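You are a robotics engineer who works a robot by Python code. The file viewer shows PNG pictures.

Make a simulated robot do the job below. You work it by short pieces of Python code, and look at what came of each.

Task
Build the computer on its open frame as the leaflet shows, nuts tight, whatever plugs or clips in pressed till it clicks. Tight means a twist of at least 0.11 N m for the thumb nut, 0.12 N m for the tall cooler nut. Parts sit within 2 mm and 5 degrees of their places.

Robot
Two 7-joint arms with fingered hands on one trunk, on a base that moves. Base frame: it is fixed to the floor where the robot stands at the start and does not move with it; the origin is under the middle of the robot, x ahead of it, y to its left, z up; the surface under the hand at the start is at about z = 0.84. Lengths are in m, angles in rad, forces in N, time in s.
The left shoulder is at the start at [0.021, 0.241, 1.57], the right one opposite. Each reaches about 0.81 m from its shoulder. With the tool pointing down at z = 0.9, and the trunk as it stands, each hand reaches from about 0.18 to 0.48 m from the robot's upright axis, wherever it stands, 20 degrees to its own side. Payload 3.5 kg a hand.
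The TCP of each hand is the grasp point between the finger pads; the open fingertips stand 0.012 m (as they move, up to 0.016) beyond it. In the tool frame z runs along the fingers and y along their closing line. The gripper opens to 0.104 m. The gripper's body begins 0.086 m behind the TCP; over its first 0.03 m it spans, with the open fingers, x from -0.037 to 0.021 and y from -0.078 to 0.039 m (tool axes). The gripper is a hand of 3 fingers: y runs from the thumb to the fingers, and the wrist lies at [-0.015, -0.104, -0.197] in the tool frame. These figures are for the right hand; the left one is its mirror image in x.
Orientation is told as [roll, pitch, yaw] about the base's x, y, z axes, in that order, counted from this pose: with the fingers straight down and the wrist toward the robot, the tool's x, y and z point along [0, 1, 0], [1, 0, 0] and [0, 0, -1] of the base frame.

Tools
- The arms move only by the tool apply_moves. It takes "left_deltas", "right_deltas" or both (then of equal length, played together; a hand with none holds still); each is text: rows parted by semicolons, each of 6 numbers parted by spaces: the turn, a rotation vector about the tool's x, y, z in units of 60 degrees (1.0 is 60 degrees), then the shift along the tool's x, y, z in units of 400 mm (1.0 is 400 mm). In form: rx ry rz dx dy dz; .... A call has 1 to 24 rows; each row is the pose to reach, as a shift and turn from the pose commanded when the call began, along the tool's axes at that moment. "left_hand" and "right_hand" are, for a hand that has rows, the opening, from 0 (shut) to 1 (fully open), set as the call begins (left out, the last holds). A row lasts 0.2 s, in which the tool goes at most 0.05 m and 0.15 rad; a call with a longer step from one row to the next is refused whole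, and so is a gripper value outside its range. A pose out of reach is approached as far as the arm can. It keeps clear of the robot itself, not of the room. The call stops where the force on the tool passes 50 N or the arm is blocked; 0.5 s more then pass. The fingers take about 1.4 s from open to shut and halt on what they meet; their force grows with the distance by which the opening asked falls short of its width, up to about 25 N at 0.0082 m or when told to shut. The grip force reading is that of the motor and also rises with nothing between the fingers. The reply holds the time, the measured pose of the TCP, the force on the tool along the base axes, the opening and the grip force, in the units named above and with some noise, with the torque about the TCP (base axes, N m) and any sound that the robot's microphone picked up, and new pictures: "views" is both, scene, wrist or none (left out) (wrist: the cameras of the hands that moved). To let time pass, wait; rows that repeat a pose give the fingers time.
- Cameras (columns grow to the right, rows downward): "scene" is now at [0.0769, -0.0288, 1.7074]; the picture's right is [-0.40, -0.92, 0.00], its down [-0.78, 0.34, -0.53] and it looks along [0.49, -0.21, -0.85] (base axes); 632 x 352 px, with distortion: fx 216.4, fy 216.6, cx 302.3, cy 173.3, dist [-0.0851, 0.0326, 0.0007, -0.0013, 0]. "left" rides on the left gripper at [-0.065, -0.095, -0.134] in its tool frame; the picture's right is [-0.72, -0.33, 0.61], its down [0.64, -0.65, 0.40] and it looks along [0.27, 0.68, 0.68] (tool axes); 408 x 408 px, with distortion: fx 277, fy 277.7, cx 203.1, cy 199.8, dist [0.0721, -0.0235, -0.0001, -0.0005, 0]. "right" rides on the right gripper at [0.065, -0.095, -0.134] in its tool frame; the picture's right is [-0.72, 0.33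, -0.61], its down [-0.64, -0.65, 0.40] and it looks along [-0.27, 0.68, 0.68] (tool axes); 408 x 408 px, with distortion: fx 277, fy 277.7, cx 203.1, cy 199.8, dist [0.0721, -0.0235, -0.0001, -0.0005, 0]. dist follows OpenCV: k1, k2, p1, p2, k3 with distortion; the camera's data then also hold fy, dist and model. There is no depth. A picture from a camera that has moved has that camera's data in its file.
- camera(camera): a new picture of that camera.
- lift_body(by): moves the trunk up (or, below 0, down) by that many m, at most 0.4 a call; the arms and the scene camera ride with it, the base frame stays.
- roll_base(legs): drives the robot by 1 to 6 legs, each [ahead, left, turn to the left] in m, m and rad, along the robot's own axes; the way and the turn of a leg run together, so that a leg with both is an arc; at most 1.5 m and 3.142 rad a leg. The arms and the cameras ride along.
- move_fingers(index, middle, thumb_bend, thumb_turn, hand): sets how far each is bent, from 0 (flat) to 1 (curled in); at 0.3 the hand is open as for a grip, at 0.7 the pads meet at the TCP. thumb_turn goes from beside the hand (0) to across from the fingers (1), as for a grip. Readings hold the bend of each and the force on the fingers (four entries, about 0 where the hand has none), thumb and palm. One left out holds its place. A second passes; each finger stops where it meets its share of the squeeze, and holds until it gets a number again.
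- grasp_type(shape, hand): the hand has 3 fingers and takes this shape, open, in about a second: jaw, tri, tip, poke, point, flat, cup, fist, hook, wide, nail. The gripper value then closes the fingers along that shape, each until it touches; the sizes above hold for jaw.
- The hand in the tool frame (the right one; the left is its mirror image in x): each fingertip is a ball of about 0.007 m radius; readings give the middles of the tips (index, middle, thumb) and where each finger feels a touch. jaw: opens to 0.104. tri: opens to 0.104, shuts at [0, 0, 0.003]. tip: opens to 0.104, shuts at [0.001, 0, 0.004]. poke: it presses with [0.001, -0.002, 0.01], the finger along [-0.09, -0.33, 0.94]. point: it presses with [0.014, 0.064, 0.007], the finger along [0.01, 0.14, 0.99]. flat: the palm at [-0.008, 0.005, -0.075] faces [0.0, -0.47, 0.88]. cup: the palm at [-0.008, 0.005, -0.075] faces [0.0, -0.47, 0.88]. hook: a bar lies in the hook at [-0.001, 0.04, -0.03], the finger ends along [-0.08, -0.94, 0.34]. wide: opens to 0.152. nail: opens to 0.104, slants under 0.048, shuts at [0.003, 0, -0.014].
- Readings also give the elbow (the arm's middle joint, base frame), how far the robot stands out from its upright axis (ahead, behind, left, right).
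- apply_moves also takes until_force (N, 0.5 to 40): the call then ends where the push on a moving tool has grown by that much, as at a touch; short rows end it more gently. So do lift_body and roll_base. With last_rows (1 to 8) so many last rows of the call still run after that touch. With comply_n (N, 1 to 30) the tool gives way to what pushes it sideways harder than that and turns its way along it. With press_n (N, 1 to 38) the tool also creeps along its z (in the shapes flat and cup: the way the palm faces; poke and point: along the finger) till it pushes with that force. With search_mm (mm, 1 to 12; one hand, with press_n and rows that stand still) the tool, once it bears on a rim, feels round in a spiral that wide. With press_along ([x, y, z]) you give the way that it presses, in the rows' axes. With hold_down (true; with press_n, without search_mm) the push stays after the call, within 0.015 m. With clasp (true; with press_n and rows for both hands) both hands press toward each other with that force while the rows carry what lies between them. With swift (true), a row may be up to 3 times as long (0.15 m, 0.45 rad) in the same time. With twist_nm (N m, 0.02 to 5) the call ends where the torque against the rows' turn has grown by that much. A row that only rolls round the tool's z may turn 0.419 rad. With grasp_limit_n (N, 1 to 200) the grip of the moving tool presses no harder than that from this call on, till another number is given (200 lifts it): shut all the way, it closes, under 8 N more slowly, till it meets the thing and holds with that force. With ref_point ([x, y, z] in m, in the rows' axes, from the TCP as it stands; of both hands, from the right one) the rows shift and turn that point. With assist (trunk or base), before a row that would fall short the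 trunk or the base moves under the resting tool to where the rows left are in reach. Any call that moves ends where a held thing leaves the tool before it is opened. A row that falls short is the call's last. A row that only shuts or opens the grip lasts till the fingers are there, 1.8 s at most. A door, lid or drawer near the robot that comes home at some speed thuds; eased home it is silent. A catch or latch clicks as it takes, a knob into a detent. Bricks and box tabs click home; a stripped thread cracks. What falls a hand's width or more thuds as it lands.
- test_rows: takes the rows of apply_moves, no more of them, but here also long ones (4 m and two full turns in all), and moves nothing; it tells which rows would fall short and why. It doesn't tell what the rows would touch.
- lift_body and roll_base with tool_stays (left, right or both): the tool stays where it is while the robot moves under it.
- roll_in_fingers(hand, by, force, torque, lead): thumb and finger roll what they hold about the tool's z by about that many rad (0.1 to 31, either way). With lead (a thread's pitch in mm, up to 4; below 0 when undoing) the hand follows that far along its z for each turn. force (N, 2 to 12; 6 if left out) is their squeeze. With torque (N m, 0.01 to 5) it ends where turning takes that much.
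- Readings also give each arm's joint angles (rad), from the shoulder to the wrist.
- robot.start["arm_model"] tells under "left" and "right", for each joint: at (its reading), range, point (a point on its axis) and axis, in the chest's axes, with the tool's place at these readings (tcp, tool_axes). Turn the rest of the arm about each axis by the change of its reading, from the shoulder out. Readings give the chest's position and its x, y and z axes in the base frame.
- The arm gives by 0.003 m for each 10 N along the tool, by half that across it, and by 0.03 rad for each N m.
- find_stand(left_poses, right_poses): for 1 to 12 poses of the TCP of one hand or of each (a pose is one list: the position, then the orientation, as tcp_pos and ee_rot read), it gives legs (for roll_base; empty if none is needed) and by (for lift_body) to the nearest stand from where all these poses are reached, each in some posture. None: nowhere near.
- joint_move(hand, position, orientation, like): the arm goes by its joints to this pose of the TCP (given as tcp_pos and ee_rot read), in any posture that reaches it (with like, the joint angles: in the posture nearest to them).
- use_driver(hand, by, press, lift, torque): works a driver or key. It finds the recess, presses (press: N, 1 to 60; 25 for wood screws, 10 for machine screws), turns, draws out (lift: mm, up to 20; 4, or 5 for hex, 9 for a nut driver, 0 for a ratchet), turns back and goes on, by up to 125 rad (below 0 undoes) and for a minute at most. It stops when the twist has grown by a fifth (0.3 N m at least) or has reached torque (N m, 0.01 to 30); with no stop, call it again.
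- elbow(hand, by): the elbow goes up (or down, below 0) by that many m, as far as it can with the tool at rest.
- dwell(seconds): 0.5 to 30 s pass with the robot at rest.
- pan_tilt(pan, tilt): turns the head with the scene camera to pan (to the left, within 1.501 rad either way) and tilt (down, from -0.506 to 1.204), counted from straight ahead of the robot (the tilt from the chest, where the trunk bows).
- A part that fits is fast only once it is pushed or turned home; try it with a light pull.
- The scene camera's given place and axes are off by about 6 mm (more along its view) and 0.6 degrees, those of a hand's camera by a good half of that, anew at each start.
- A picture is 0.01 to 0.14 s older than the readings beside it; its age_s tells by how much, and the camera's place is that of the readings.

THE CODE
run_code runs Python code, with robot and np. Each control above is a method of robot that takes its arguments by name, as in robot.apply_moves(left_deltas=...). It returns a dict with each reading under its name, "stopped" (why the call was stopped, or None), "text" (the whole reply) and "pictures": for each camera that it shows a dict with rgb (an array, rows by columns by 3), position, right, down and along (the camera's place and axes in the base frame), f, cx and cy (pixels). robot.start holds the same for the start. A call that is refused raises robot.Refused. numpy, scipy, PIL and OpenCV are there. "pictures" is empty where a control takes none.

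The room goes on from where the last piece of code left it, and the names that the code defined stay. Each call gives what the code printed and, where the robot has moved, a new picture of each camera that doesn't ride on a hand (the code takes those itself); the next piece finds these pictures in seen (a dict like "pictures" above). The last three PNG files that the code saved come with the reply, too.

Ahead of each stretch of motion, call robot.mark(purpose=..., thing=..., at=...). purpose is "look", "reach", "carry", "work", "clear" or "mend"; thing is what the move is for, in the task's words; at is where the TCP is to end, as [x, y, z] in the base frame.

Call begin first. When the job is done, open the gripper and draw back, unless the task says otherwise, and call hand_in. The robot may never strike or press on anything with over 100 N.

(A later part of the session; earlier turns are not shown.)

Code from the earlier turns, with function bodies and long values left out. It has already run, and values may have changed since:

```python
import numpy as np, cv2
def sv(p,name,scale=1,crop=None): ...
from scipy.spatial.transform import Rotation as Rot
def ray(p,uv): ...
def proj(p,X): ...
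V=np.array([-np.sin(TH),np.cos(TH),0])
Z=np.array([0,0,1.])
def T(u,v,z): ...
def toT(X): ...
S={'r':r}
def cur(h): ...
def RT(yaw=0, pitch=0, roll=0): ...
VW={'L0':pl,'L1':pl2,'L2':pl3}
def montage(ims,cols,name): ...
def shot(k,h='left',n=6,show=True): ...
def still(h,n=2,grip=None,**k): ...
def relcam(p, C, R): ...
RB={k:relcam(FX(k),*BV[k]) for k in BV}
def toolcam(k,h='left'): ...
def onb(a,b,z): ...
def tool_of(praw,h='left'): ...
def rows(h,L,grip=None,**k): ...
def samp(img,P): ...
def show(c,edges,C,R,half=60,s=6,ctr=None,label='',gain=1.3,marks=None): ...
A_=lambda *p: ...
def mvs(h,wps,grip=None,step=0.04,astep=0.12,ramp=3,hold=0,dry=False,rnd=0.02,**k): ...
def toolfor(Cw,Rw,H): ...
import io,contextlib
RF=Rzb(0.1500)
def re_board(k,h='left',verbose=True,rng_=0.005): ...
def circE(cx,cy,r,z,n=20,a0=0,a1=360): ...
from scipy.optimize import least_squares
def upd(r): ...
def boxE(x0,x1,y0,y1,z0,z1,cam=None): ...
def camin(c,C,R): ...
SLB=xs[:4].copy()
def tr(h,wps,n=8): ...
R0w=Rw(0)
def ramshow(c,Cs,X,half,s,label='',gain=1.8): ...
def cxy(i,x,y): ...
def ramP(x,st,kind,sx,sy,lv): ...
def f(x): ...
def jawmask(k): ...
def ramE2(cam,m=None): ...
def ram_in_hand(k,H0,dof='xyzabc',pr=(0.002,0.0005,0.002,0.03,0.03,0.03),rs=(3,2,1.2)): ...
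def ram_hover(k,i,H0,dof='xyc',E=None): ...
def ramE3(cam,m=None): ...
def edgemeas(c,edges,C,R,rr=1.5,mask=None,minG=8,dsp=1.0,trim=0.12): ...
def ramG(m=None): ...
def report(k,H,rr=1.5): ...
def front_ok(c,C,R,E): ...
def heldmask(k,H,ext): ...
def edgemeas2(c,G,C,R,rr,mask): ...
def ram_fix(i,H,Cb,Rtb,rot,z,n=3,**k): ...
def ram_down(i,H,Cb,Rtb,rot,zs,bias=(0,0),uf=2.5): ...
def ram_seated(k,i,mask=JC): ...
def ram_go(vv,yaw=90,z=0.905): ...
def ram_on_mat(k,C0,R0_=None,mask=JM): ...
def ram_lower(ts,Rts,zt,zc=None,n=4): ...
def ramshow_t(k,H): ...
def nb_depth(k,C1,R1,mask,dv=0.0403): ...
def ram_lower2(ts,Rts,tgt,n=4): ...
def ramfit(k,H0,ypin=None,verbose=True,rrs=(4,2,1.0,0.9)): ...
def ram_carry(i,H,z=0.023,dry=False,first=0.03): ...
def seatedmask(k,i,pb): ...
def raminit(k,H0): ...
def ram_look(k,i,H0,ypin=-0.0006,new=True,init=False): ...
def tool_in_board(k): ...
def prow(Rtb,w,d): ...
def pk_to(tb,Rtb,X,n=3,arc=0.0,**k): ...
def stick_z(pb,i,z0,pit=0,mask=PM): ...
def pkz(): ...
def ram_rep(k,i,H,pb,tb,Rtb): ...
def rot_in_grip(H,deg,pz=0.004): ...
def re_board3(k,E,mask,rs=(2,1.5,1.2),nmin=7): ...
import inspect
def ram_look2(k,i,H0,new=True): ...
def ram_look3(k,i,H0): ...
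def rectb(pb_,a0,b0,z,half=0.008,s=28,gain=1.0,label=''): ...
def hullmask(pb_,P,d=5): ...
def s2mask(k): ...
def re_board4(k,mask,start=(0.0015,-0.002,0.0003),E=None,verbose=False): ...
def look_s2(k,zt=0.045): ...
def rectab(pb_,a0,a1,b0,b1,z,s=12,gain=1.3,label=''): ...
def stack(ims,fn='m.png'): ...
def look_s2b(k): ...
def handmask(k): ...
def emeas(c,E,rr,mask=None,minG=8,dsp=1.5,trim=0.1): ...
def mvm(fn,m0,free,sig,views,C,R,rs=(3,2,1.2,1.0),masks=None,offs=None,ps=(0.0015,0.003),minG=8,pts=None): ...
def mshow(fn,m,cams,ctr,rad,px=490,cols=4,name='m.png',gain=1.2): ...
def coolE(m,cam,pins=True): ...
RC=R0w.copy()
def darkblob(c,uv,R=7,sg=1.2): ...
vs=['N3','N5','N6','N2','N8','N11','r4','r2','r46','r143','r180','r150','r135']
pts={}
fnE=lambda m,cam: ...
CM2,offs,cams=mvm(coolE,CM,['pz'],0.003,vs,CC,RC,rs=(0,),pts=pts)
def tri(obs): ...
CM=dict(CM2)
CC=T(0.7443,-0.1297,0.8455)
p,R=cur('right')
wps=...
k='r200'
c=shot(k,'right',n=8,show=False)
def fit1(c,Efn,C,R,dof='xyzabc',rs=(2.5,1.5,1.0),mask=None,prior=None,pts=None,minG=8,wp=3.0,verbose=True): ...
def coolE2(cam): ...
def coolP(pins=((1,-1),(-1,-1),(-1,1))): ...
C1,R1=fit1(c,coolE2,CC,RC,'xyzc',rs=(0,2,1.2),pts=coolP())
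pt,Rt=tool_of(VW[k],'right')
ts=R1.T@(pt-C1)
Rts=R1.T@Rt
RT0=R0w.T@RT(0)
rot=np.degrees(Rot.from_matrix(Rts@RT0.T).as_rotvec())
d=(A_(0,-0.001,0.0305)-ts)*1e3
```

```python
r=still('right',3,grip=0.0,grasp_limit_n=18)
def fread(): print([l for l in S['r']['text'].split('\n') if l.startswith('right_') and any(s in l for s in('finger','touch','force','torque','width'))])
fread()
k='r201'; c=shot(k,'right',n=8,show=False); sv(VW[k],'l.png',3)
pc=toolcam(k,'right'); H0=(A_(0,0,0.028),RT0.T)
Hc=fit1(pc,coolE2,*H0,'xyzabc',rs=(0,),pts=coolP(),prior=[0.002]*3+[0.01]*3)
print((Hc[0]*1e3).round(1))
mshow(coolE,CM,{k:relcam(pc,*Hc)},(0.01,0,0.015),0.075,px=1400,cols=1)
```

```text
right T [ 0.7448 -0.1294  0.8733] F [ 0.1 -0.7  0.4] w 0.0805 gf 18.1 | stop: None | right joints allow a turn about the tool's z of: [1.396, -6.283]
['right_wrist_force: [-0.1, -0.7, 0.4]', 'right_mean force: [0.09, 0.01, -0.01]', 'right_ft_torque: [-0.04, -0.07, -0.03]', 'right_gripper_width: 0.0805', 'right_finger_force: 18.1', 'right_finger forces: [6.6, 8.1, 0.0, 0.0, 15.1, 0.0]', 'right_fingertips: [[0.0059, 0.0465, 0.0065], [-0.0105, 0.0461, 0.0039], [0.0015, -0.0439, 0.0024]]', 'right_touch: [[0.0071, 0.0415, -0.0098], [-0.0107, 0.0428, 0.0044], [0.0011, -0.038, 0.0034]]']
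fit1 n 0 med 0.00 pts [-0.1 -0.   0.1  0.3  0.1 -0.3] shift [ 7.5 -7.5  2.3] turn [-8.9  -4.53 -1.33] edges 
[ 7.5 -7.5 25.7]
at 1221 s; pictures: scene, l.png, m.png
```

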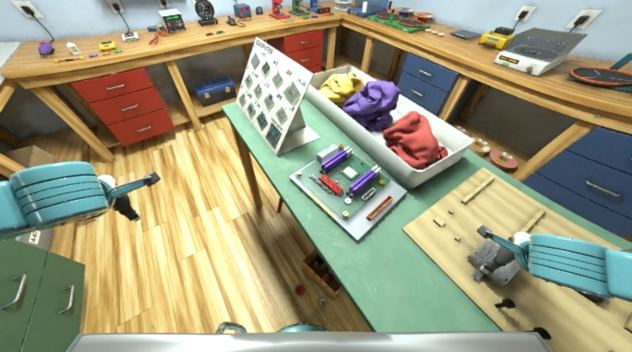

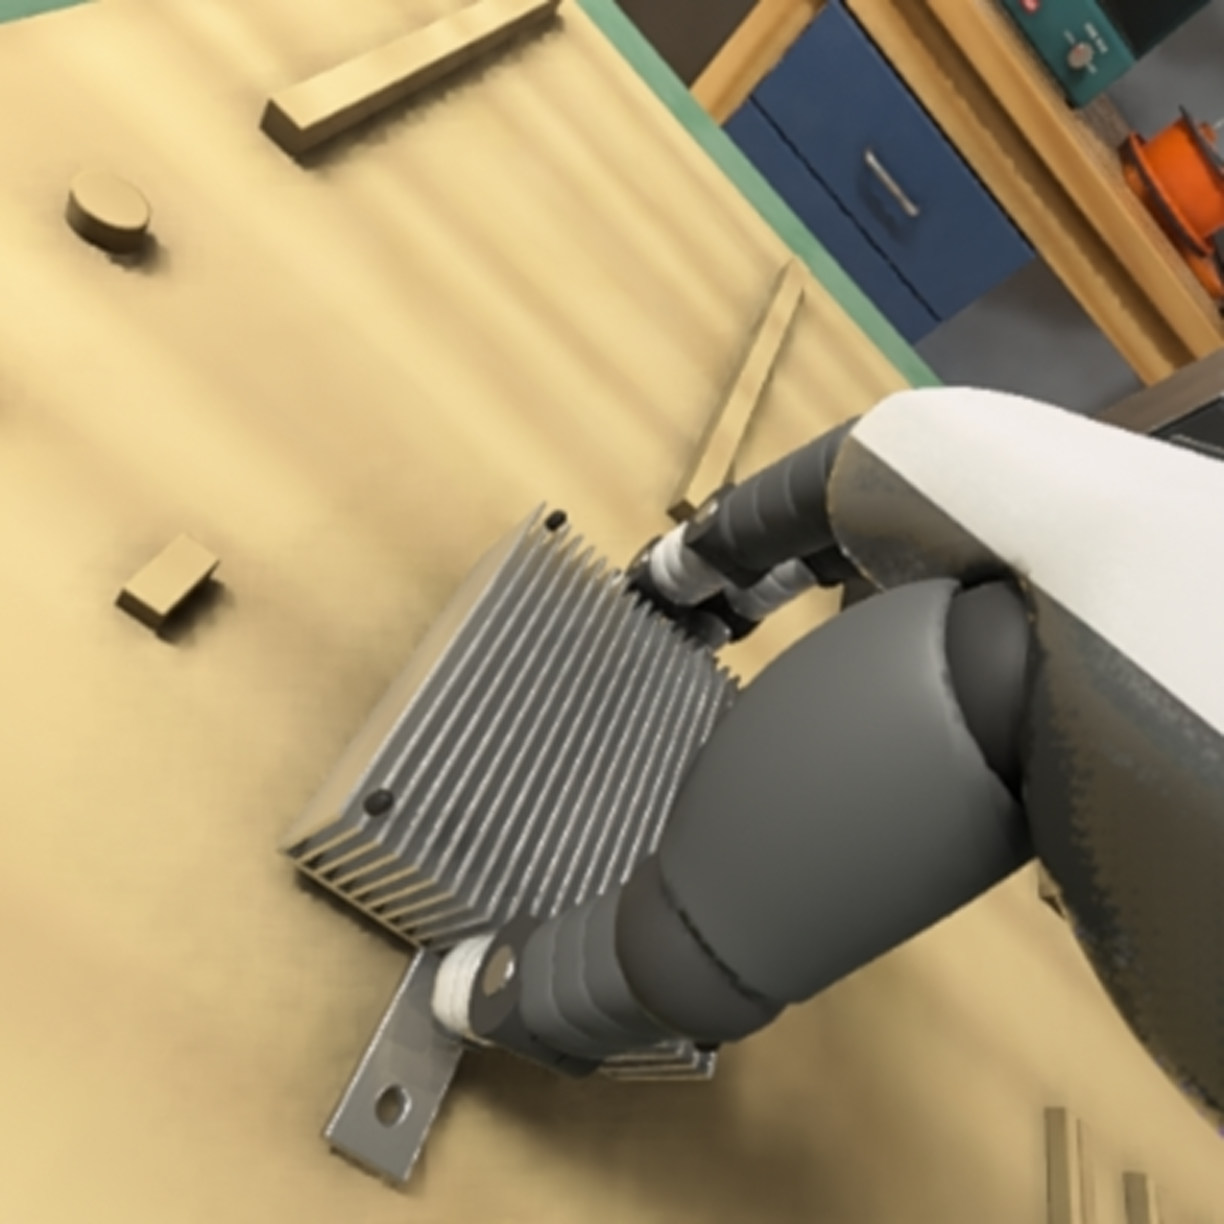

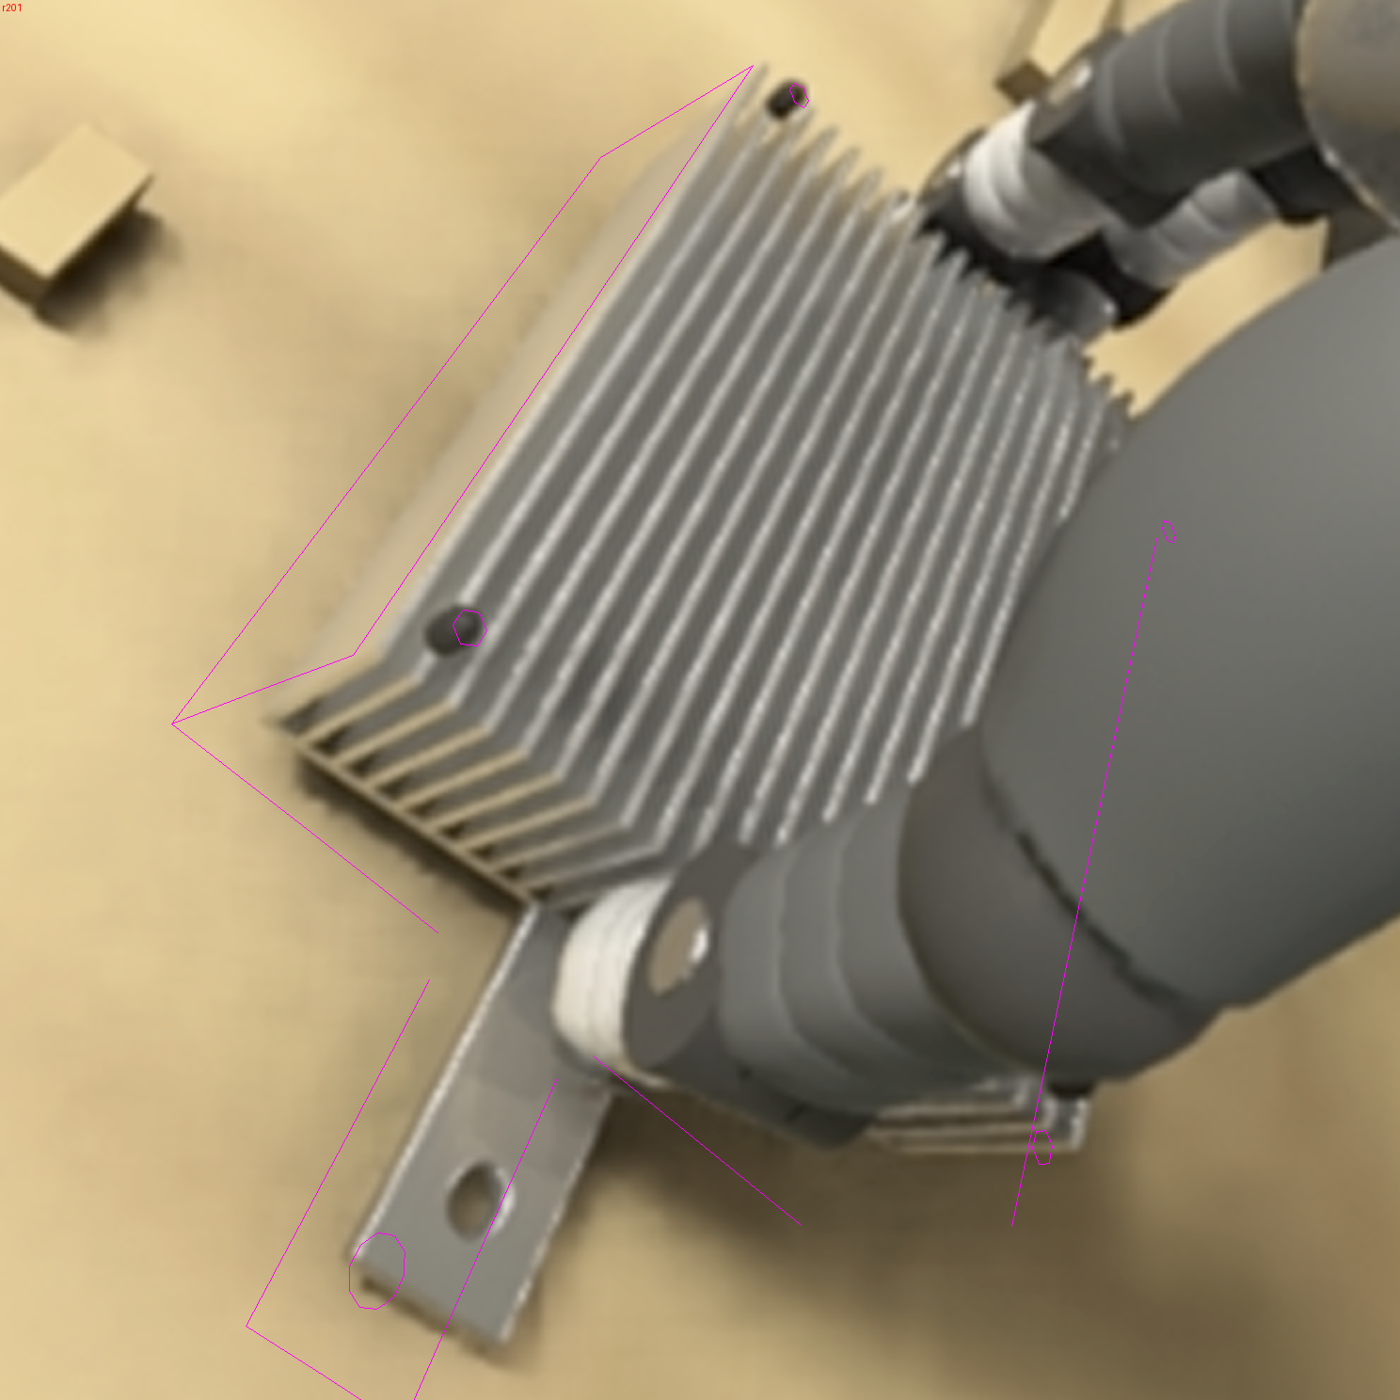

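```python
def coolE3(cam):
    m=CM; E=[(A_(0.046,-m['tw'],m['tz']),A_(m['tl'],-m['tw'],m['tz'])),(A_(0.056,m['tw'],m['tz']),A_(m['tl'],m['tw'],m['tz'])),(A_(m['tl'],-m['tw'],m['tz']),A_(m['tl'],m['tw'],m['tz']))]
    E+=[(A_(-0.04,-0.04,m['z0']),A_(0.04,-0.04,m['z0'])),(A_(0.04,-0.038,m['z0']),A_(0.04,-0.011,m['z0'])),(A_(0.04,0.04,0.024),A_(0.04,0.04,m['z2']))]
    return E
P2=coolP(((1,-1),(-1,-1)))
Hc=fit1(pc,coolE3,*H0,'xyzabc',rs=(0,),pts=P2,prior=[0.002]*3+[0.003]*3)
Hc=fit1(pc,coolE3,*Hc,'xyzabc',rs=(3,2,1.2),pts=P2,prior=[0.002]*3+[0.01]*3)
print((Hc[0]*1e3).round(1),np.degrees(Rot.from_matrix(RT0@Hc[1]).as_rotvec()).round(2))
mshow(lambda m,cam:coolE(m,cam)+coolE3(cam),CM,{k:relcam(pc,*Hc)},(0.02,0,0.015),0.07,px=1800,cols=1)
```

```text
fit1 n 0 med 0.00 pts [-0.1 -0.   0.1  0. ] shift [-1.3  0.4 -0.1] turn [-0.   -0.06  0.2 ] edges 
fit1 n 162 med 0.11 pts [ 1.5 -1.9  1.5  0. ] shift [-0.1  0.2  0.3] turn [-0.22 -0.51 -0.59] edges [0.1, -0.0, 0.1, -0.1, -0.1, -1.2]
[-0.6  1.4 27.9] [-0.22 -0.58 -0.4 ]
at 1221 s; pictures: m.png
```

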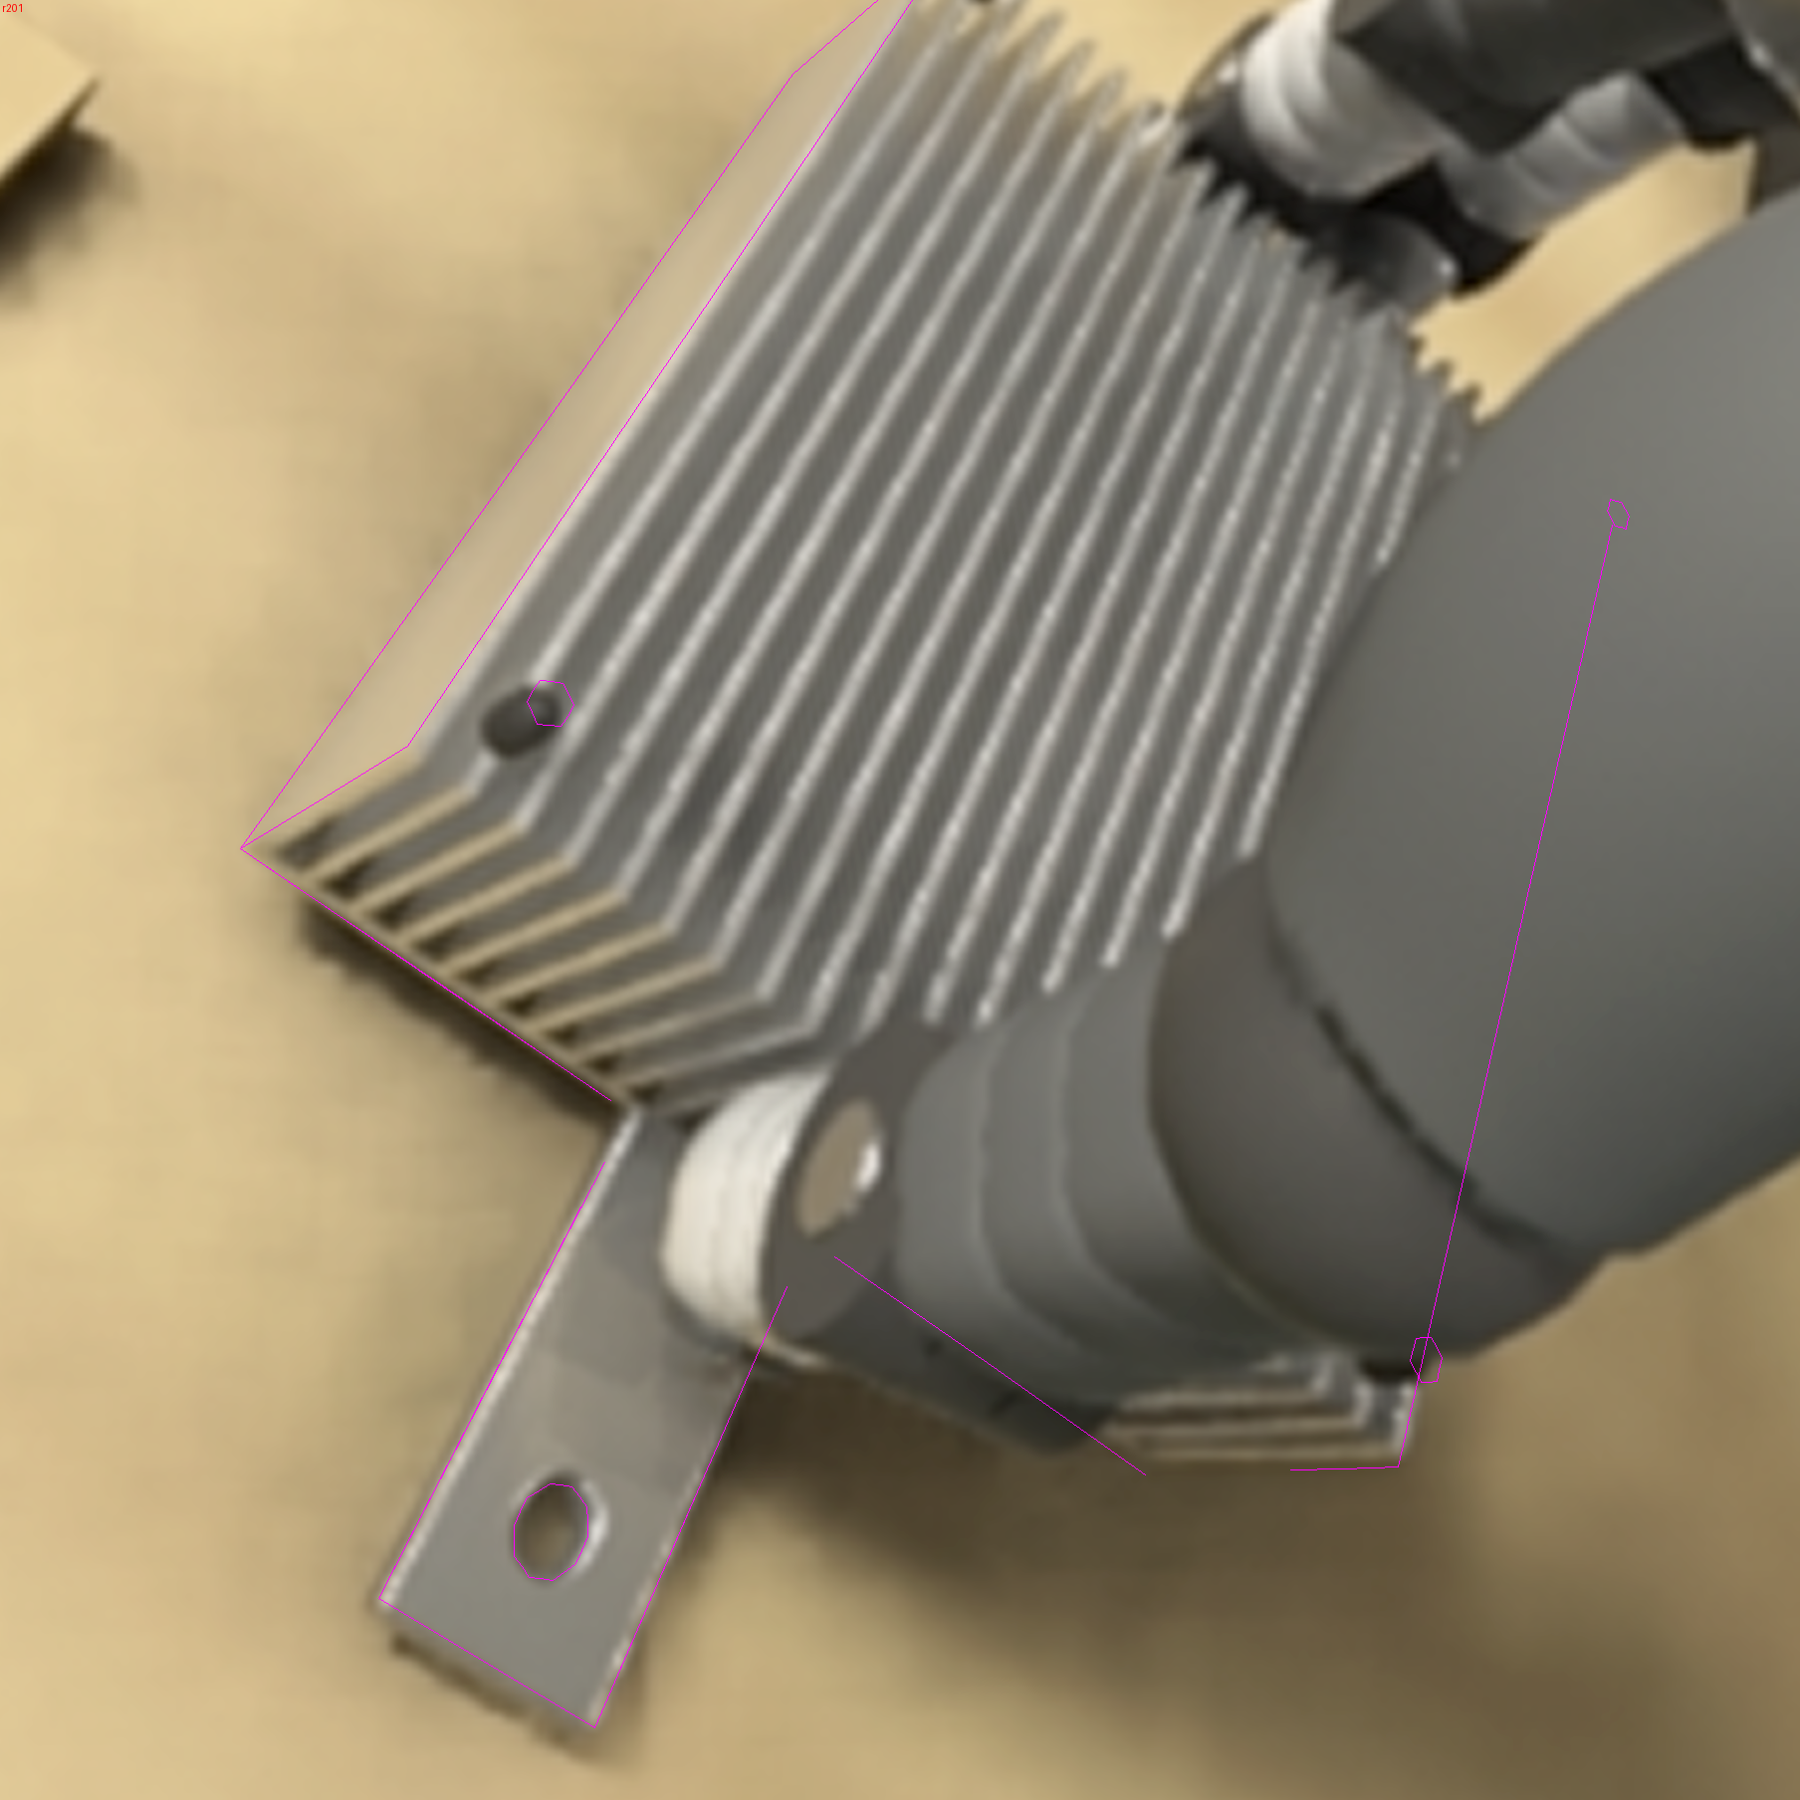

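```python
Hc=(A_(-0.0005,0.0014,0.028),RT0.T)
CPU=A_(-0.03035,0.0042,0)
pw,Rw_=toolfor(onb(CPU[0],CPU[1],0.031),RF,Hc); p,R=cur('right'); zc=0.8614+0.052+0.028
wps=[(p+0.03*Z,R),(T(0.76,-0.165,zc-0.012),RT(1)),(T(0.81,-0.27,zc),RT(3)),(T(0.852,-0.39,zc),RT(6)),(pw+(zc-pw[2]-0.002)*Z+0.03*V,RT(8.5)),(pw,Rw_)]
print(toT(pw)); print(mvs('right',wps,step=0.04,dry=True))
robot.mark(purpose='carry',thing='cooler',at=list(pw-0.0235*Z))
mvs('right',wps,step=0.04,hold=2); fread()
k='r202'; c=shot(k,'right',n=8,show=False); sv(VW[k],'l.png',3)
```

```text
[ 0.8636 -0.542   0.9204]
rows 14 max step 0.040 0.020 every row is in reach
True
right T [ 0.8608 -0.5427  0.9203] F [-0.  -0.5 -2.5] w 0.0806 gf 18.4 | stop: None | right joints allow a turn about the tool's z of: [0.873, -2.618]
   err mm [-2.8 -0.7 -0.1] deg 0.24
['right_wrist_force: [-0.2, -0.5, -2.5]', 'right_mean force: [-0.26, -0.11, -2.15]', 'right_ft_torque: [0.0, 0.0, 0.0]', 'right_gripper_width: 0.0806', 'right_finger_force: 18.4', 'right_finger forces: [6.1, 8.3, 0.0, 0.1, 14.8, 0.0]', 'right_fingertips: [[0.0059, 0.0465, 0.0065], [-0.0105, 0.0461, 0.0039], [0.0002, -0.0428, 0.0027]]', 'right_touch: [[0.0071, 0.0415, -0.0073], [-0.011, 0.0421, 0.0027], [0.0007, -0.0386, 0.0034]]']
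at 1224 s; pictures: scene, l.png
```

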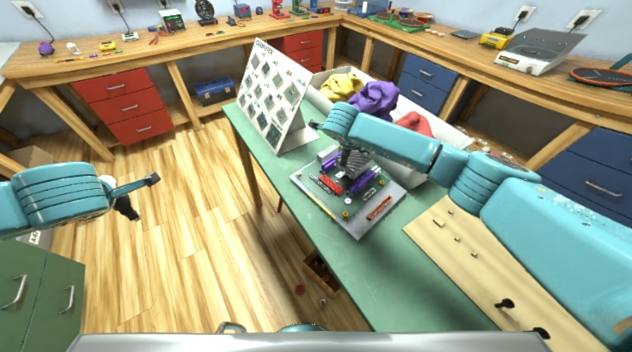

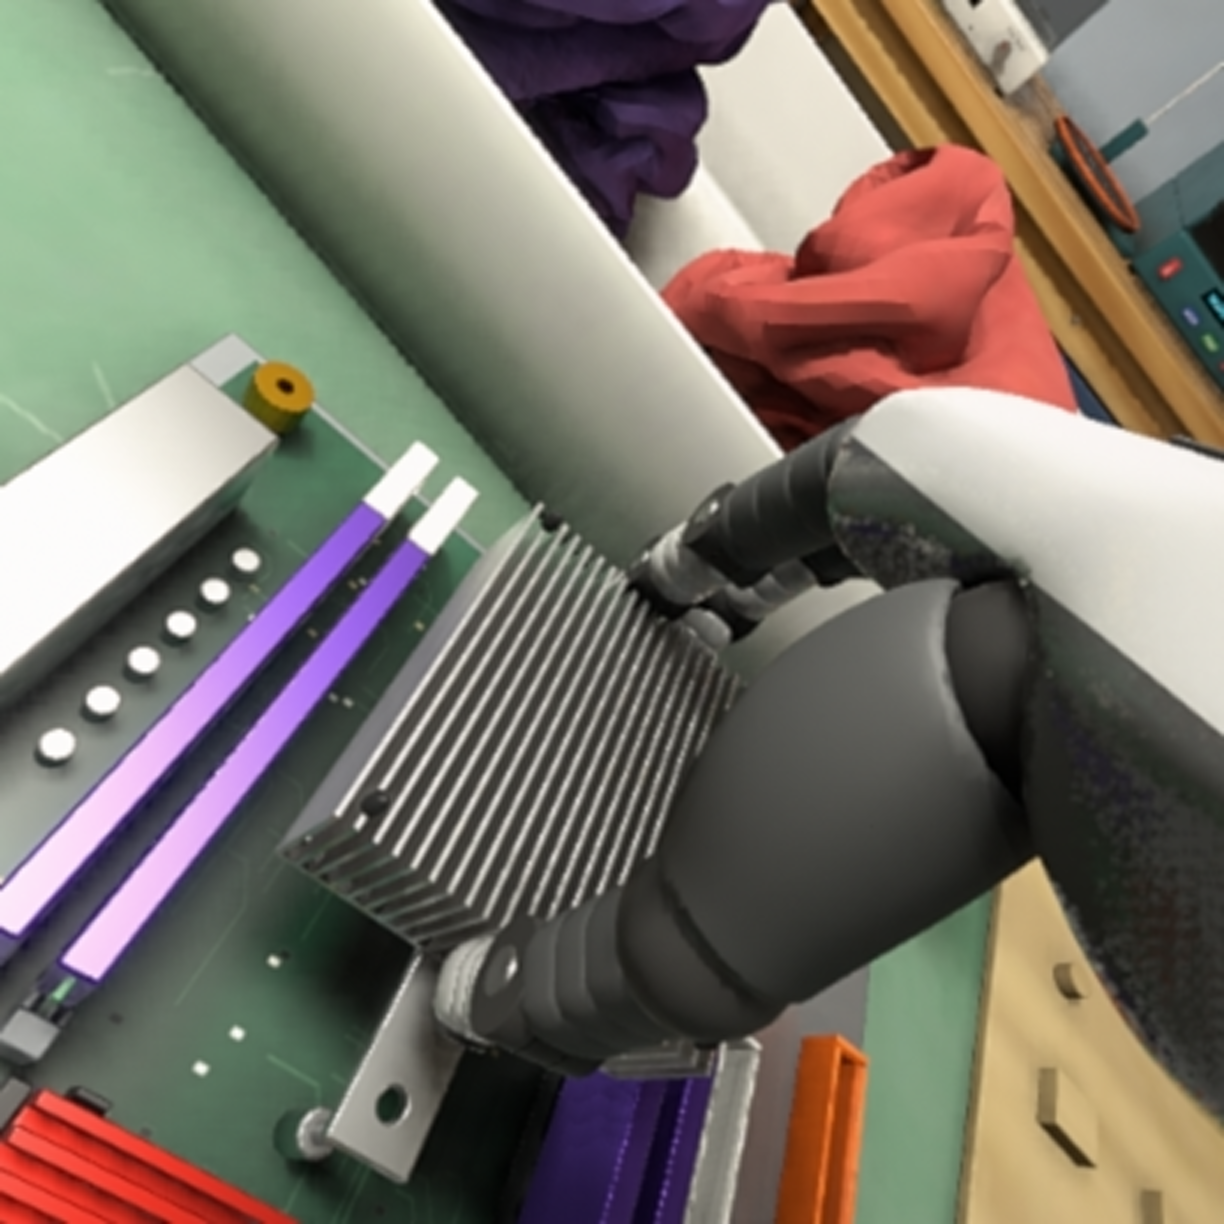

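```python
pb,tb,Rtb,o=re_board('r202','right'); print('tool',(tb*1e3).round(1))
for kk in('r174','r175','r176','r177','r198','r199'):
    with contextlib.redirect_stdout(io.StringIO()): re_board(kk,'right')
ims=[]
for X,ks in(((0.0315,0.0045),('r197','r199','r174','r176','r112','r95')),((-0.092,0.0035),('r197','r199','r174','r176','r122','r95'))):
    for kk in ks:
        c_=RB[kk]; E=circE(X[0],X[1],0.004,0.0122,16)+circE(X[0],X[1],0.001,0.022,8)
        ims.append(show(c_,E,np.zeros(3),np.eye(3),16,10,ctr=(X[0],X[1],0.015),label=kk))
montage(ims,6,'m.png')
```

```text
board: shift [-1.6  0.3  0.7] turn [-0.09 -0.18 -0.18] n 11/28 rms 0.24
tool [-31.8   3.1  58.8]
at 1224 s; pictures: m.png
```

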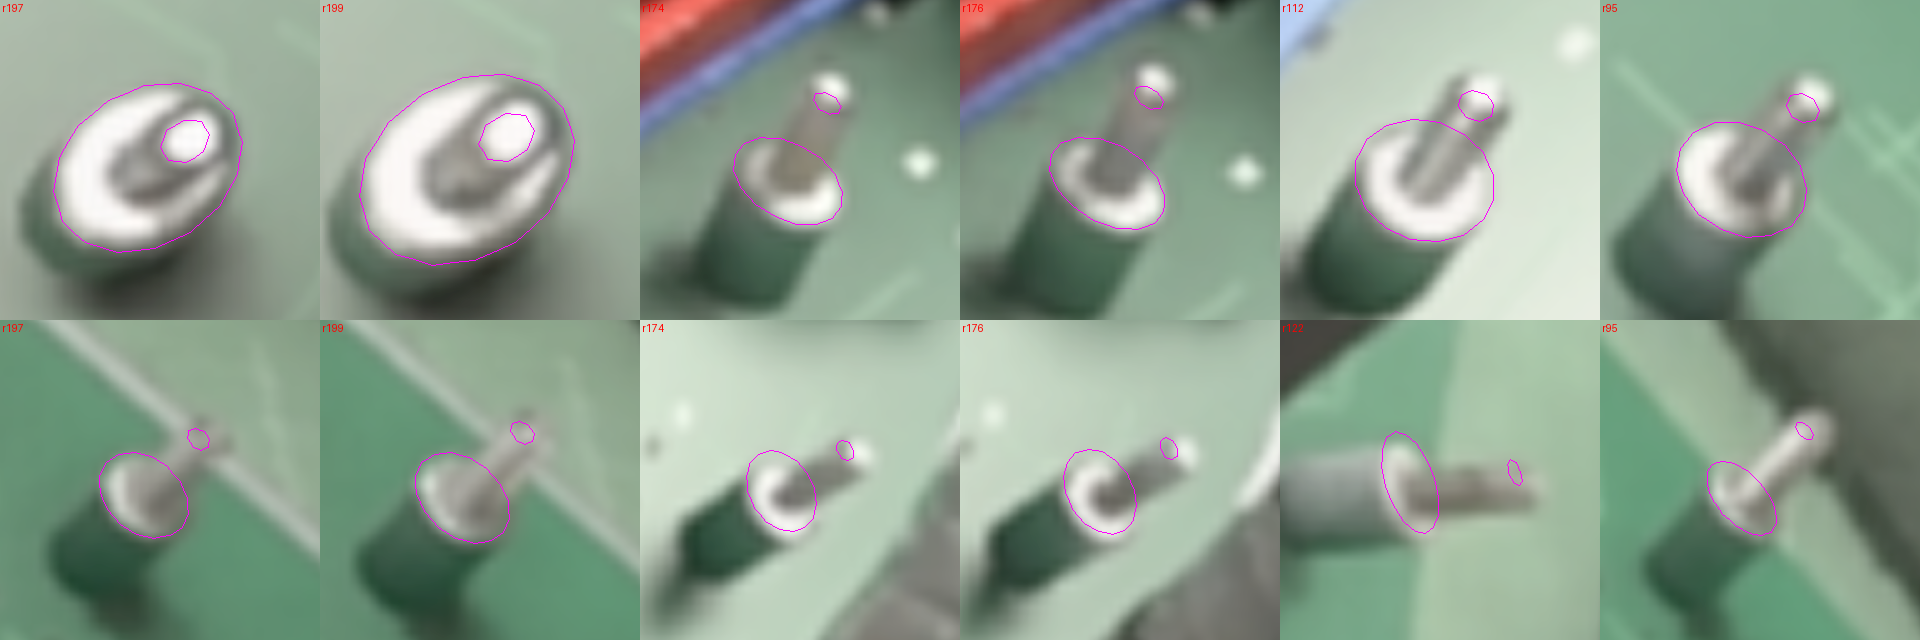

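```python
def rbfit(fn,x0,sig,cams,rs=(2,1.5,1.0),masks=None,minG=8):
    x=np.array(x0,float); x0=x.copy()
    for rr in rs:
        D={k:emeas(c,fn(x,c['position']),rr,None if masks is None else masks.get(k),minG) for k,c in cams.items()}
        def f(x):
            e=[(x-x0)/sig*0.3]
            for k,c in cams.items():
                if D[k] is None: continue
                Ei,Ts,tg_,nn=D[k]; EA=np.array(fn(x,c['position'])); e.append(((proj(c,EA[Ei,0]*(1-Ts)+EA[Ei,1]*Ts).reshape(-1,2)-tg_)*nn).sum(1))
            return np.concatenate(e)
        o=least_squares(f,x,loss='cauchy',f_scale=0.3,x_scale=0.001); x=o.x
    print('rbfit n',len(o.fun),'med %.2f'%np.median(abs(o.fun)),(x*1e3).round(2)); return x
def cylsil(cx,cy,r,z0,z1,cam):
    d=A_(cam[0]-cx,cam[1]-cy,0); n=A_(-d[1],d[0],0)/np.linalg.norm(d); return [(A_(cx,cy,z0)+s*r*n,A_(cx,cy,z1)+s*r*n) for s in(1,-1)]
def studE(x,cam):
    a0=np.degrees(np.arctan2(cam[1]-x[1],cam[0]-x[0]))
    return circE(x[0],x[1],x[3],x[2],14,a0-130,a0+130)+cylsil(x[0],x[1],x[4],0.0165,0.021,cam)+cylsil(x[0],x[1],x[3],0.002,0.010,cam)
ST=[]
for X,ks in(((0.0315,0.0045),('r197','r199','r174','r176','r112','r95')),((-0.0922,0.0041),('r197','r199','r174','r176','r122','r95'))):
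    ST.append(rbfit(studE,[X[0],X[1],0.0122,0.0039,0.002],0.002,{k:RB[k] for k in ks}))
def fin_dir(pc,Hc,idx=range(1,13)):
    """fit pose from the bright fin tops (ridges) + hole + pins"""
    g=cv2.GaussianBlur(pc['rgb'].astype(np.float32).mean(2),(0,0),0.5)[...,None]; cr=relcam(pc,*Hc); out=[]
    for xa in np.linspace(-0.034,0.030,9):
        ys=np.arange(-0.0415,0.008,0.00005); P=np.c_[np.full_like(ys,xa),ys,np.full_like(ys,CM['z2'])]; v=samp(g,proj(cr,P)).ravel()
        from scipy.signal import find_peaks
        pk,_=find_peaks(v,prominence=15,distance=40); out.append((xa,ys[pk]))
    return out
pc=toolcam('r202','right')
for xa,ys in fin_dir(pc,Hc): print(round(xa*1e3),(ys*1e3).round(2))
```

```text
rbfit n 157 med 0.12 [31.44  4.28 11.43  3.51  1.82]
rbfit n 159 med 0.18 [-92.7    4.09  11.57   3.84   1.89]
-34 [-40.   -36.2  -32.75 -29.2  -25.6  -22.05 -18.3  -14.85 -11.3   -7.65  -3.95  -0.25   6.8 ]
-26 [-36.3  -32.75 -29.15 -25.6  -21.95 -18.35 -14.75 -11.15  -7.65  -4.    -0.45   3.2    6.85]
-18 [-40.05 -36.25 -32.7  -29.15 -25.55 -22.   -18.4  -14.8  -11.2   -7.6   -3.95  -0.45   3.1    6.8 ]
-10 [-39.95 -36.2  -32.7  -29.05 -25.5  -21.95 -18.35 -14.8  -11.2   -7.55  -4.    -0.35   3.2    6.85]
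-2 [-39.8  -36.2  -32.6  -29.05 -25.5  -21.9  -18.3  -14.75 -11.15  -7.55  -3.9   -0.35   3.25   6.8 ]
6 [-39.75 -36.15 -32.55 -29.05 -25.4  -21.85 -18.3  -14.65 -11.1   -7.55  -3.95  -0.3    3.3    6.85]
14 [-39.7  -36.1  -32.55 -28.95 -25.4  -21.8  -18.2  -14.65 -11.1   -7.5   -3.9   -0.3    3.3    6.9 ]
22 [-39.65 -36.05 -32.5  -28.9  -25.35 -21.75 -18.2  -14.6  -11.05  -7.5   -3.85  -0.3    3.3    6.9 ]
30 [-39.6  -36.   -32.45 -28.85 -25.25 -21.7  -18.15 -14.55 -10.95  -7.4   -3.75  -0.15   6.15]
at 1224 s; pictures: none, as the robot has not moved
```

```python
from scipy.signal import find_peaks
STUD=[A_(0.0314,0.00425,0),A_(-0.0923,0.00415,0)]
def coolfit(k,H0):
    pc=toolcam(k,'right'); H=H0; g=cv2.GaussianBlur(pc['rgb'].astype(np.float32).mean(2),(0,0),0.5)[...,None]
    m=CM; E=[(A_(0.046,-m['tw'],m['tz']),A_(m['tl'],-m['tw'],m['tz'])),(A_(0.056,m['tw'],m['tz']),A_(m['tl'],m['tw'],m['tz'])),(A_(m['tl'],-m['tw'],m['tz']),A_(m['tl'],m['tw'],m['tz']))]+circE(m['hd'],0,0.0026,m['tz']-0.0003,12)
    for rr in(2,1.3,1.0):
        cr=relcam(pc,*H); Rg=[]
        for xa in np.linspace(-0.030,0.028,8):
            ys=np.arange(-0.0378,0.0052,0.00005); P=np.c_[np.full_like(ys,xa),ys,np.full_like(ys,m['z2'])]; uv=proj(cr,P); v=samp(g,uv).ravel()
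            for j in find_peaks(v,prominence=15,distance=40)[0]:
                kf=np.round((ys[j]+0.0395)/0.003591); Pm=A_(xa,-0.0395+kf*0.003591,m['z2']); t=proj(cr,Pm+A_(0.001,0,0))-proj(cr,Pm); t/=np.linalg.norm(t); Rg.append((Pm,uv[j],A_(t[1],-t[0],0)[:2]))
        Pm=np.array([r[0] for r in Rg]);Uv=np.array([r[1] for r in Rg]);Nn=np.array([r[2] for r in Rg])
        D=emeas(cr,E,rr,None,8); EA=np.array(E); Ps=EA[D[0],0]*(1-D[1])+EA[D[0],1]*D[1]
        pins=[(A_(X[0],X[1],0.0365),b) for X,b in P2(cr)]
        def pose(x): return H[0]+H[1]@x[:3],H[1]@Rot.from_rotvec(x[3:]).as_matrix()
        def f(x):
            C,R=pose(x); dr=Rot.from_matrix(Hc[1].T@R).as_rotvec()
            return np.concatenate([((proj(pc,C+Pm@R.T)-Uv)*Nn).sum(1),((proj(pc,C+Ps@R.T)-D[2])*D[3]).sum(1)*np.where(D[0]>2,1.5,0.6)]+[(proj(pc,C+R@X)-b)*0.7 for X,b in pins]+[dr[:2]/0.004*0.5,[(C[2]-Hc[0][2])/0.0005*0.5]])
        o=least_squares(f,np.zeros(6),loss='soft_l1',f_scale=0.3,x_scale=[.001]*3+[.02]*3); H=pose(o.x)
    print('coolfit med %.2f'%np.median(abs(o.fun)),'pins',o.fun[-7:-3].round(1),(H[0]*1e3).round(2),np.degrees(Rot.from_matrix(RT0@H[1]).as_rotvec()).round(2)); return H
def cool_rep(k,H,pb,tb,Rtb):
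    Cb=tb+Rtb@H[0]; Rb=Rtb@H[1]; rot=np.degrees(Rot.from_matrix(Rb).as_rotvec())
    hs=[Cb+Rb@A_(s*CM['hd'],0,0.005) for s in(1,-1)]
    print('cooler',((Cb-(STUD[0]+STUD[1])/2)*1e3).round(1),'rot',rot.round(2),'holes',[((h-s)*1e3).round(1).tolist() for h,s in zip(hs,STUD)])
    E=[(Cb+Rb@A,Cb+Rb@B) for A,B in coolE(CM,camin(pb,Cb,Rb))]+circE(STUD[0][0],STUD[0][1],0.0037,0.0115,16)+circE(STUD[0][0],STUD[0][1],0.001,0.023,8)+boxE(-0.0939,0.0327,SLB[1]-0.0032,SLB[1]+0.0032,0.035,0.035)+boxE(-0.0939,0.0327,SLB[0]-0.0032,SLB[0]+0.0032,0.035,0.035)
    montage([show(pb,E,np.zeros(3),np.eye(3),36,12,ctr=(0.0314,0.004,0.02),gain=1.4),show(pb,E,np.zeros(3),np.eye(3),144,3,ctr=(-0.01,-0.02,0.03),gain=1.4)],2,'m.png')
    return Cb,Rb,rot
Hk=coolfit('r202',Hc); Cb,Rb,rot=cool_rep('r202',Hk,pb,tb,Rtb)
```

```text
coolfit med 0.06 pins [ 0.3 -0.8  0.1  0.3] [-0.46  1.83 28.3 ] [0.25 0.19 0.38]
cooler [-3.5 -0.4 30.5] rot [0.59 0.85 0.63] holes [[-3.6, 0.1, 34.6], [-3.3, -1.1, 36.4]]
at 1224 s; pictures: m.png
```

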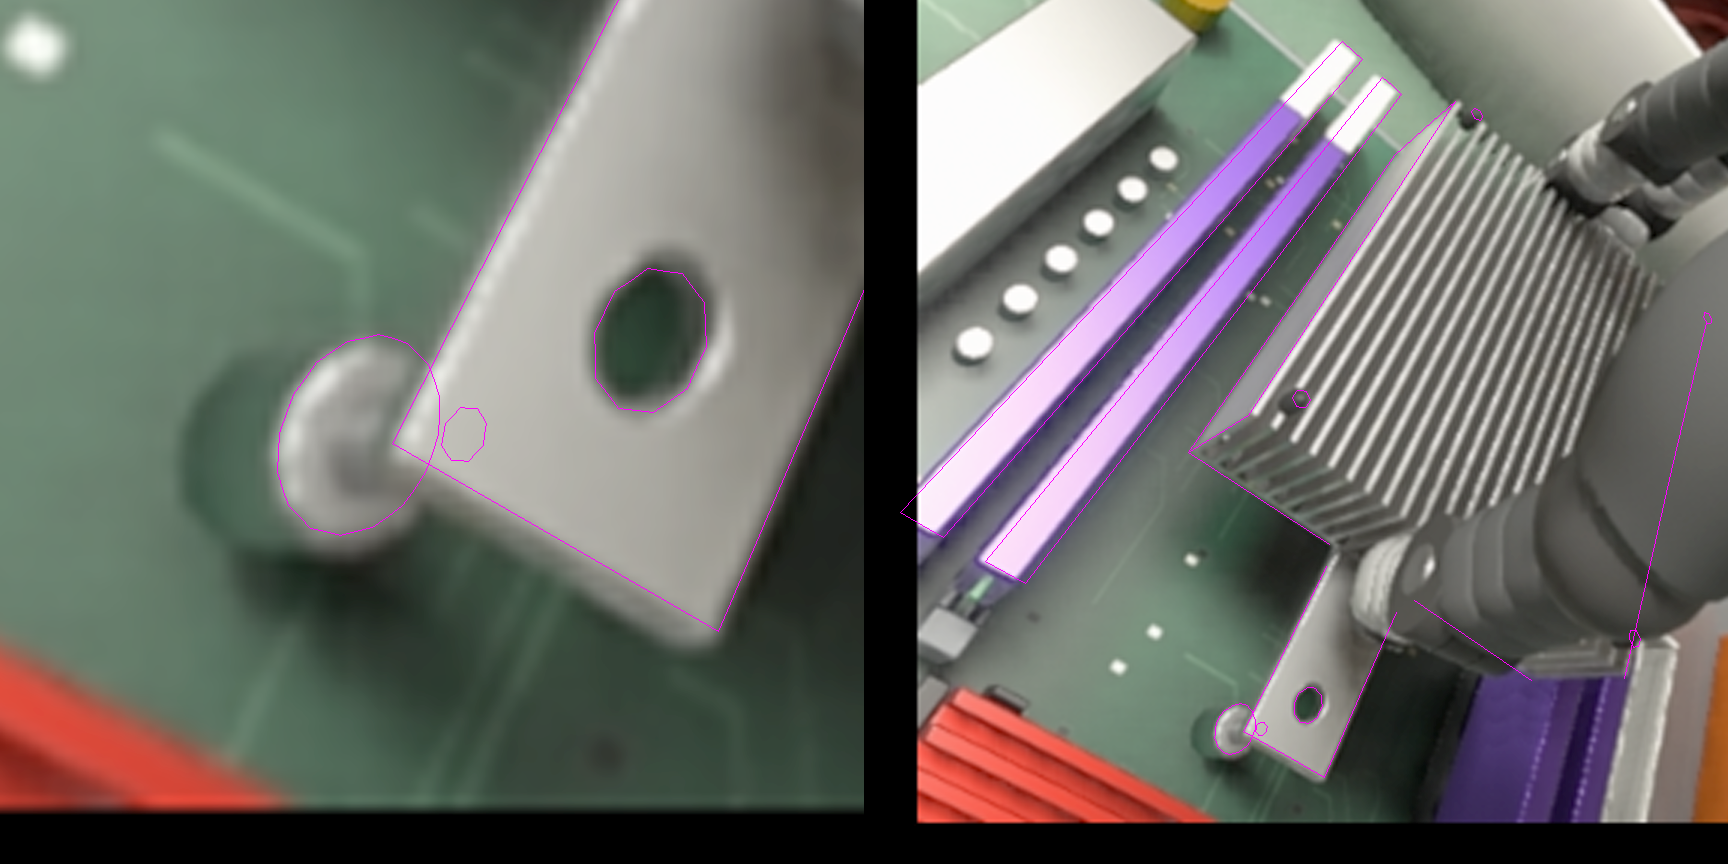

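```python
MID=(STUD[0]+STUD[1])/2
d=MID+A_(0,0,0.021)-Cb; w=Rtb.T@(-rot)
rows('right',[(*w,*(Rtb.T@A_(d[0],d[1],d[2]*t))) for t in(0.25,0.7,1.0)],ref_point=list(Hk[0]),until_force=3)
def cool_look(k,H):
    shot(k,'right',n=8,show=False); pb,tb,Rtb,o=re_board(k,'right'); H=coolfit(k,H); Cb,Rb,rot=cool_rep(k,H,pb,tb,Rtb); return H,Cb,Rtb,rot,pb,tb
Hk,Cb,Rtb,rot,pb,tb=cool_look('r203',Hk)
```

```text
right T [ 0.8666 -0.5416  0.9107] F [-0.   0.7 -2. ] w 0.0806 gf 18.0 | stop: None | right joints allow a turn about the tool's z of: [0.873, -2.618]
board: shift [-0.2 -0.3  0.5] turn [-0.03 -0.06 -0.15] n 11/29 rms 0.25
coolfit med 0.06 pins [ 0.4 -1.  -0.   0. ] [-0.41  1.84 28.27] [0.22 0.1  0.35]
cooler [ 2.1 -0.7 21.4] rot [ 0.17 -0.45  0.04] holes [[1.9, -0.8, 26.8], [2.1, -0.7, 25.9]]
at 1225 s; pictures: scene, m.png
```

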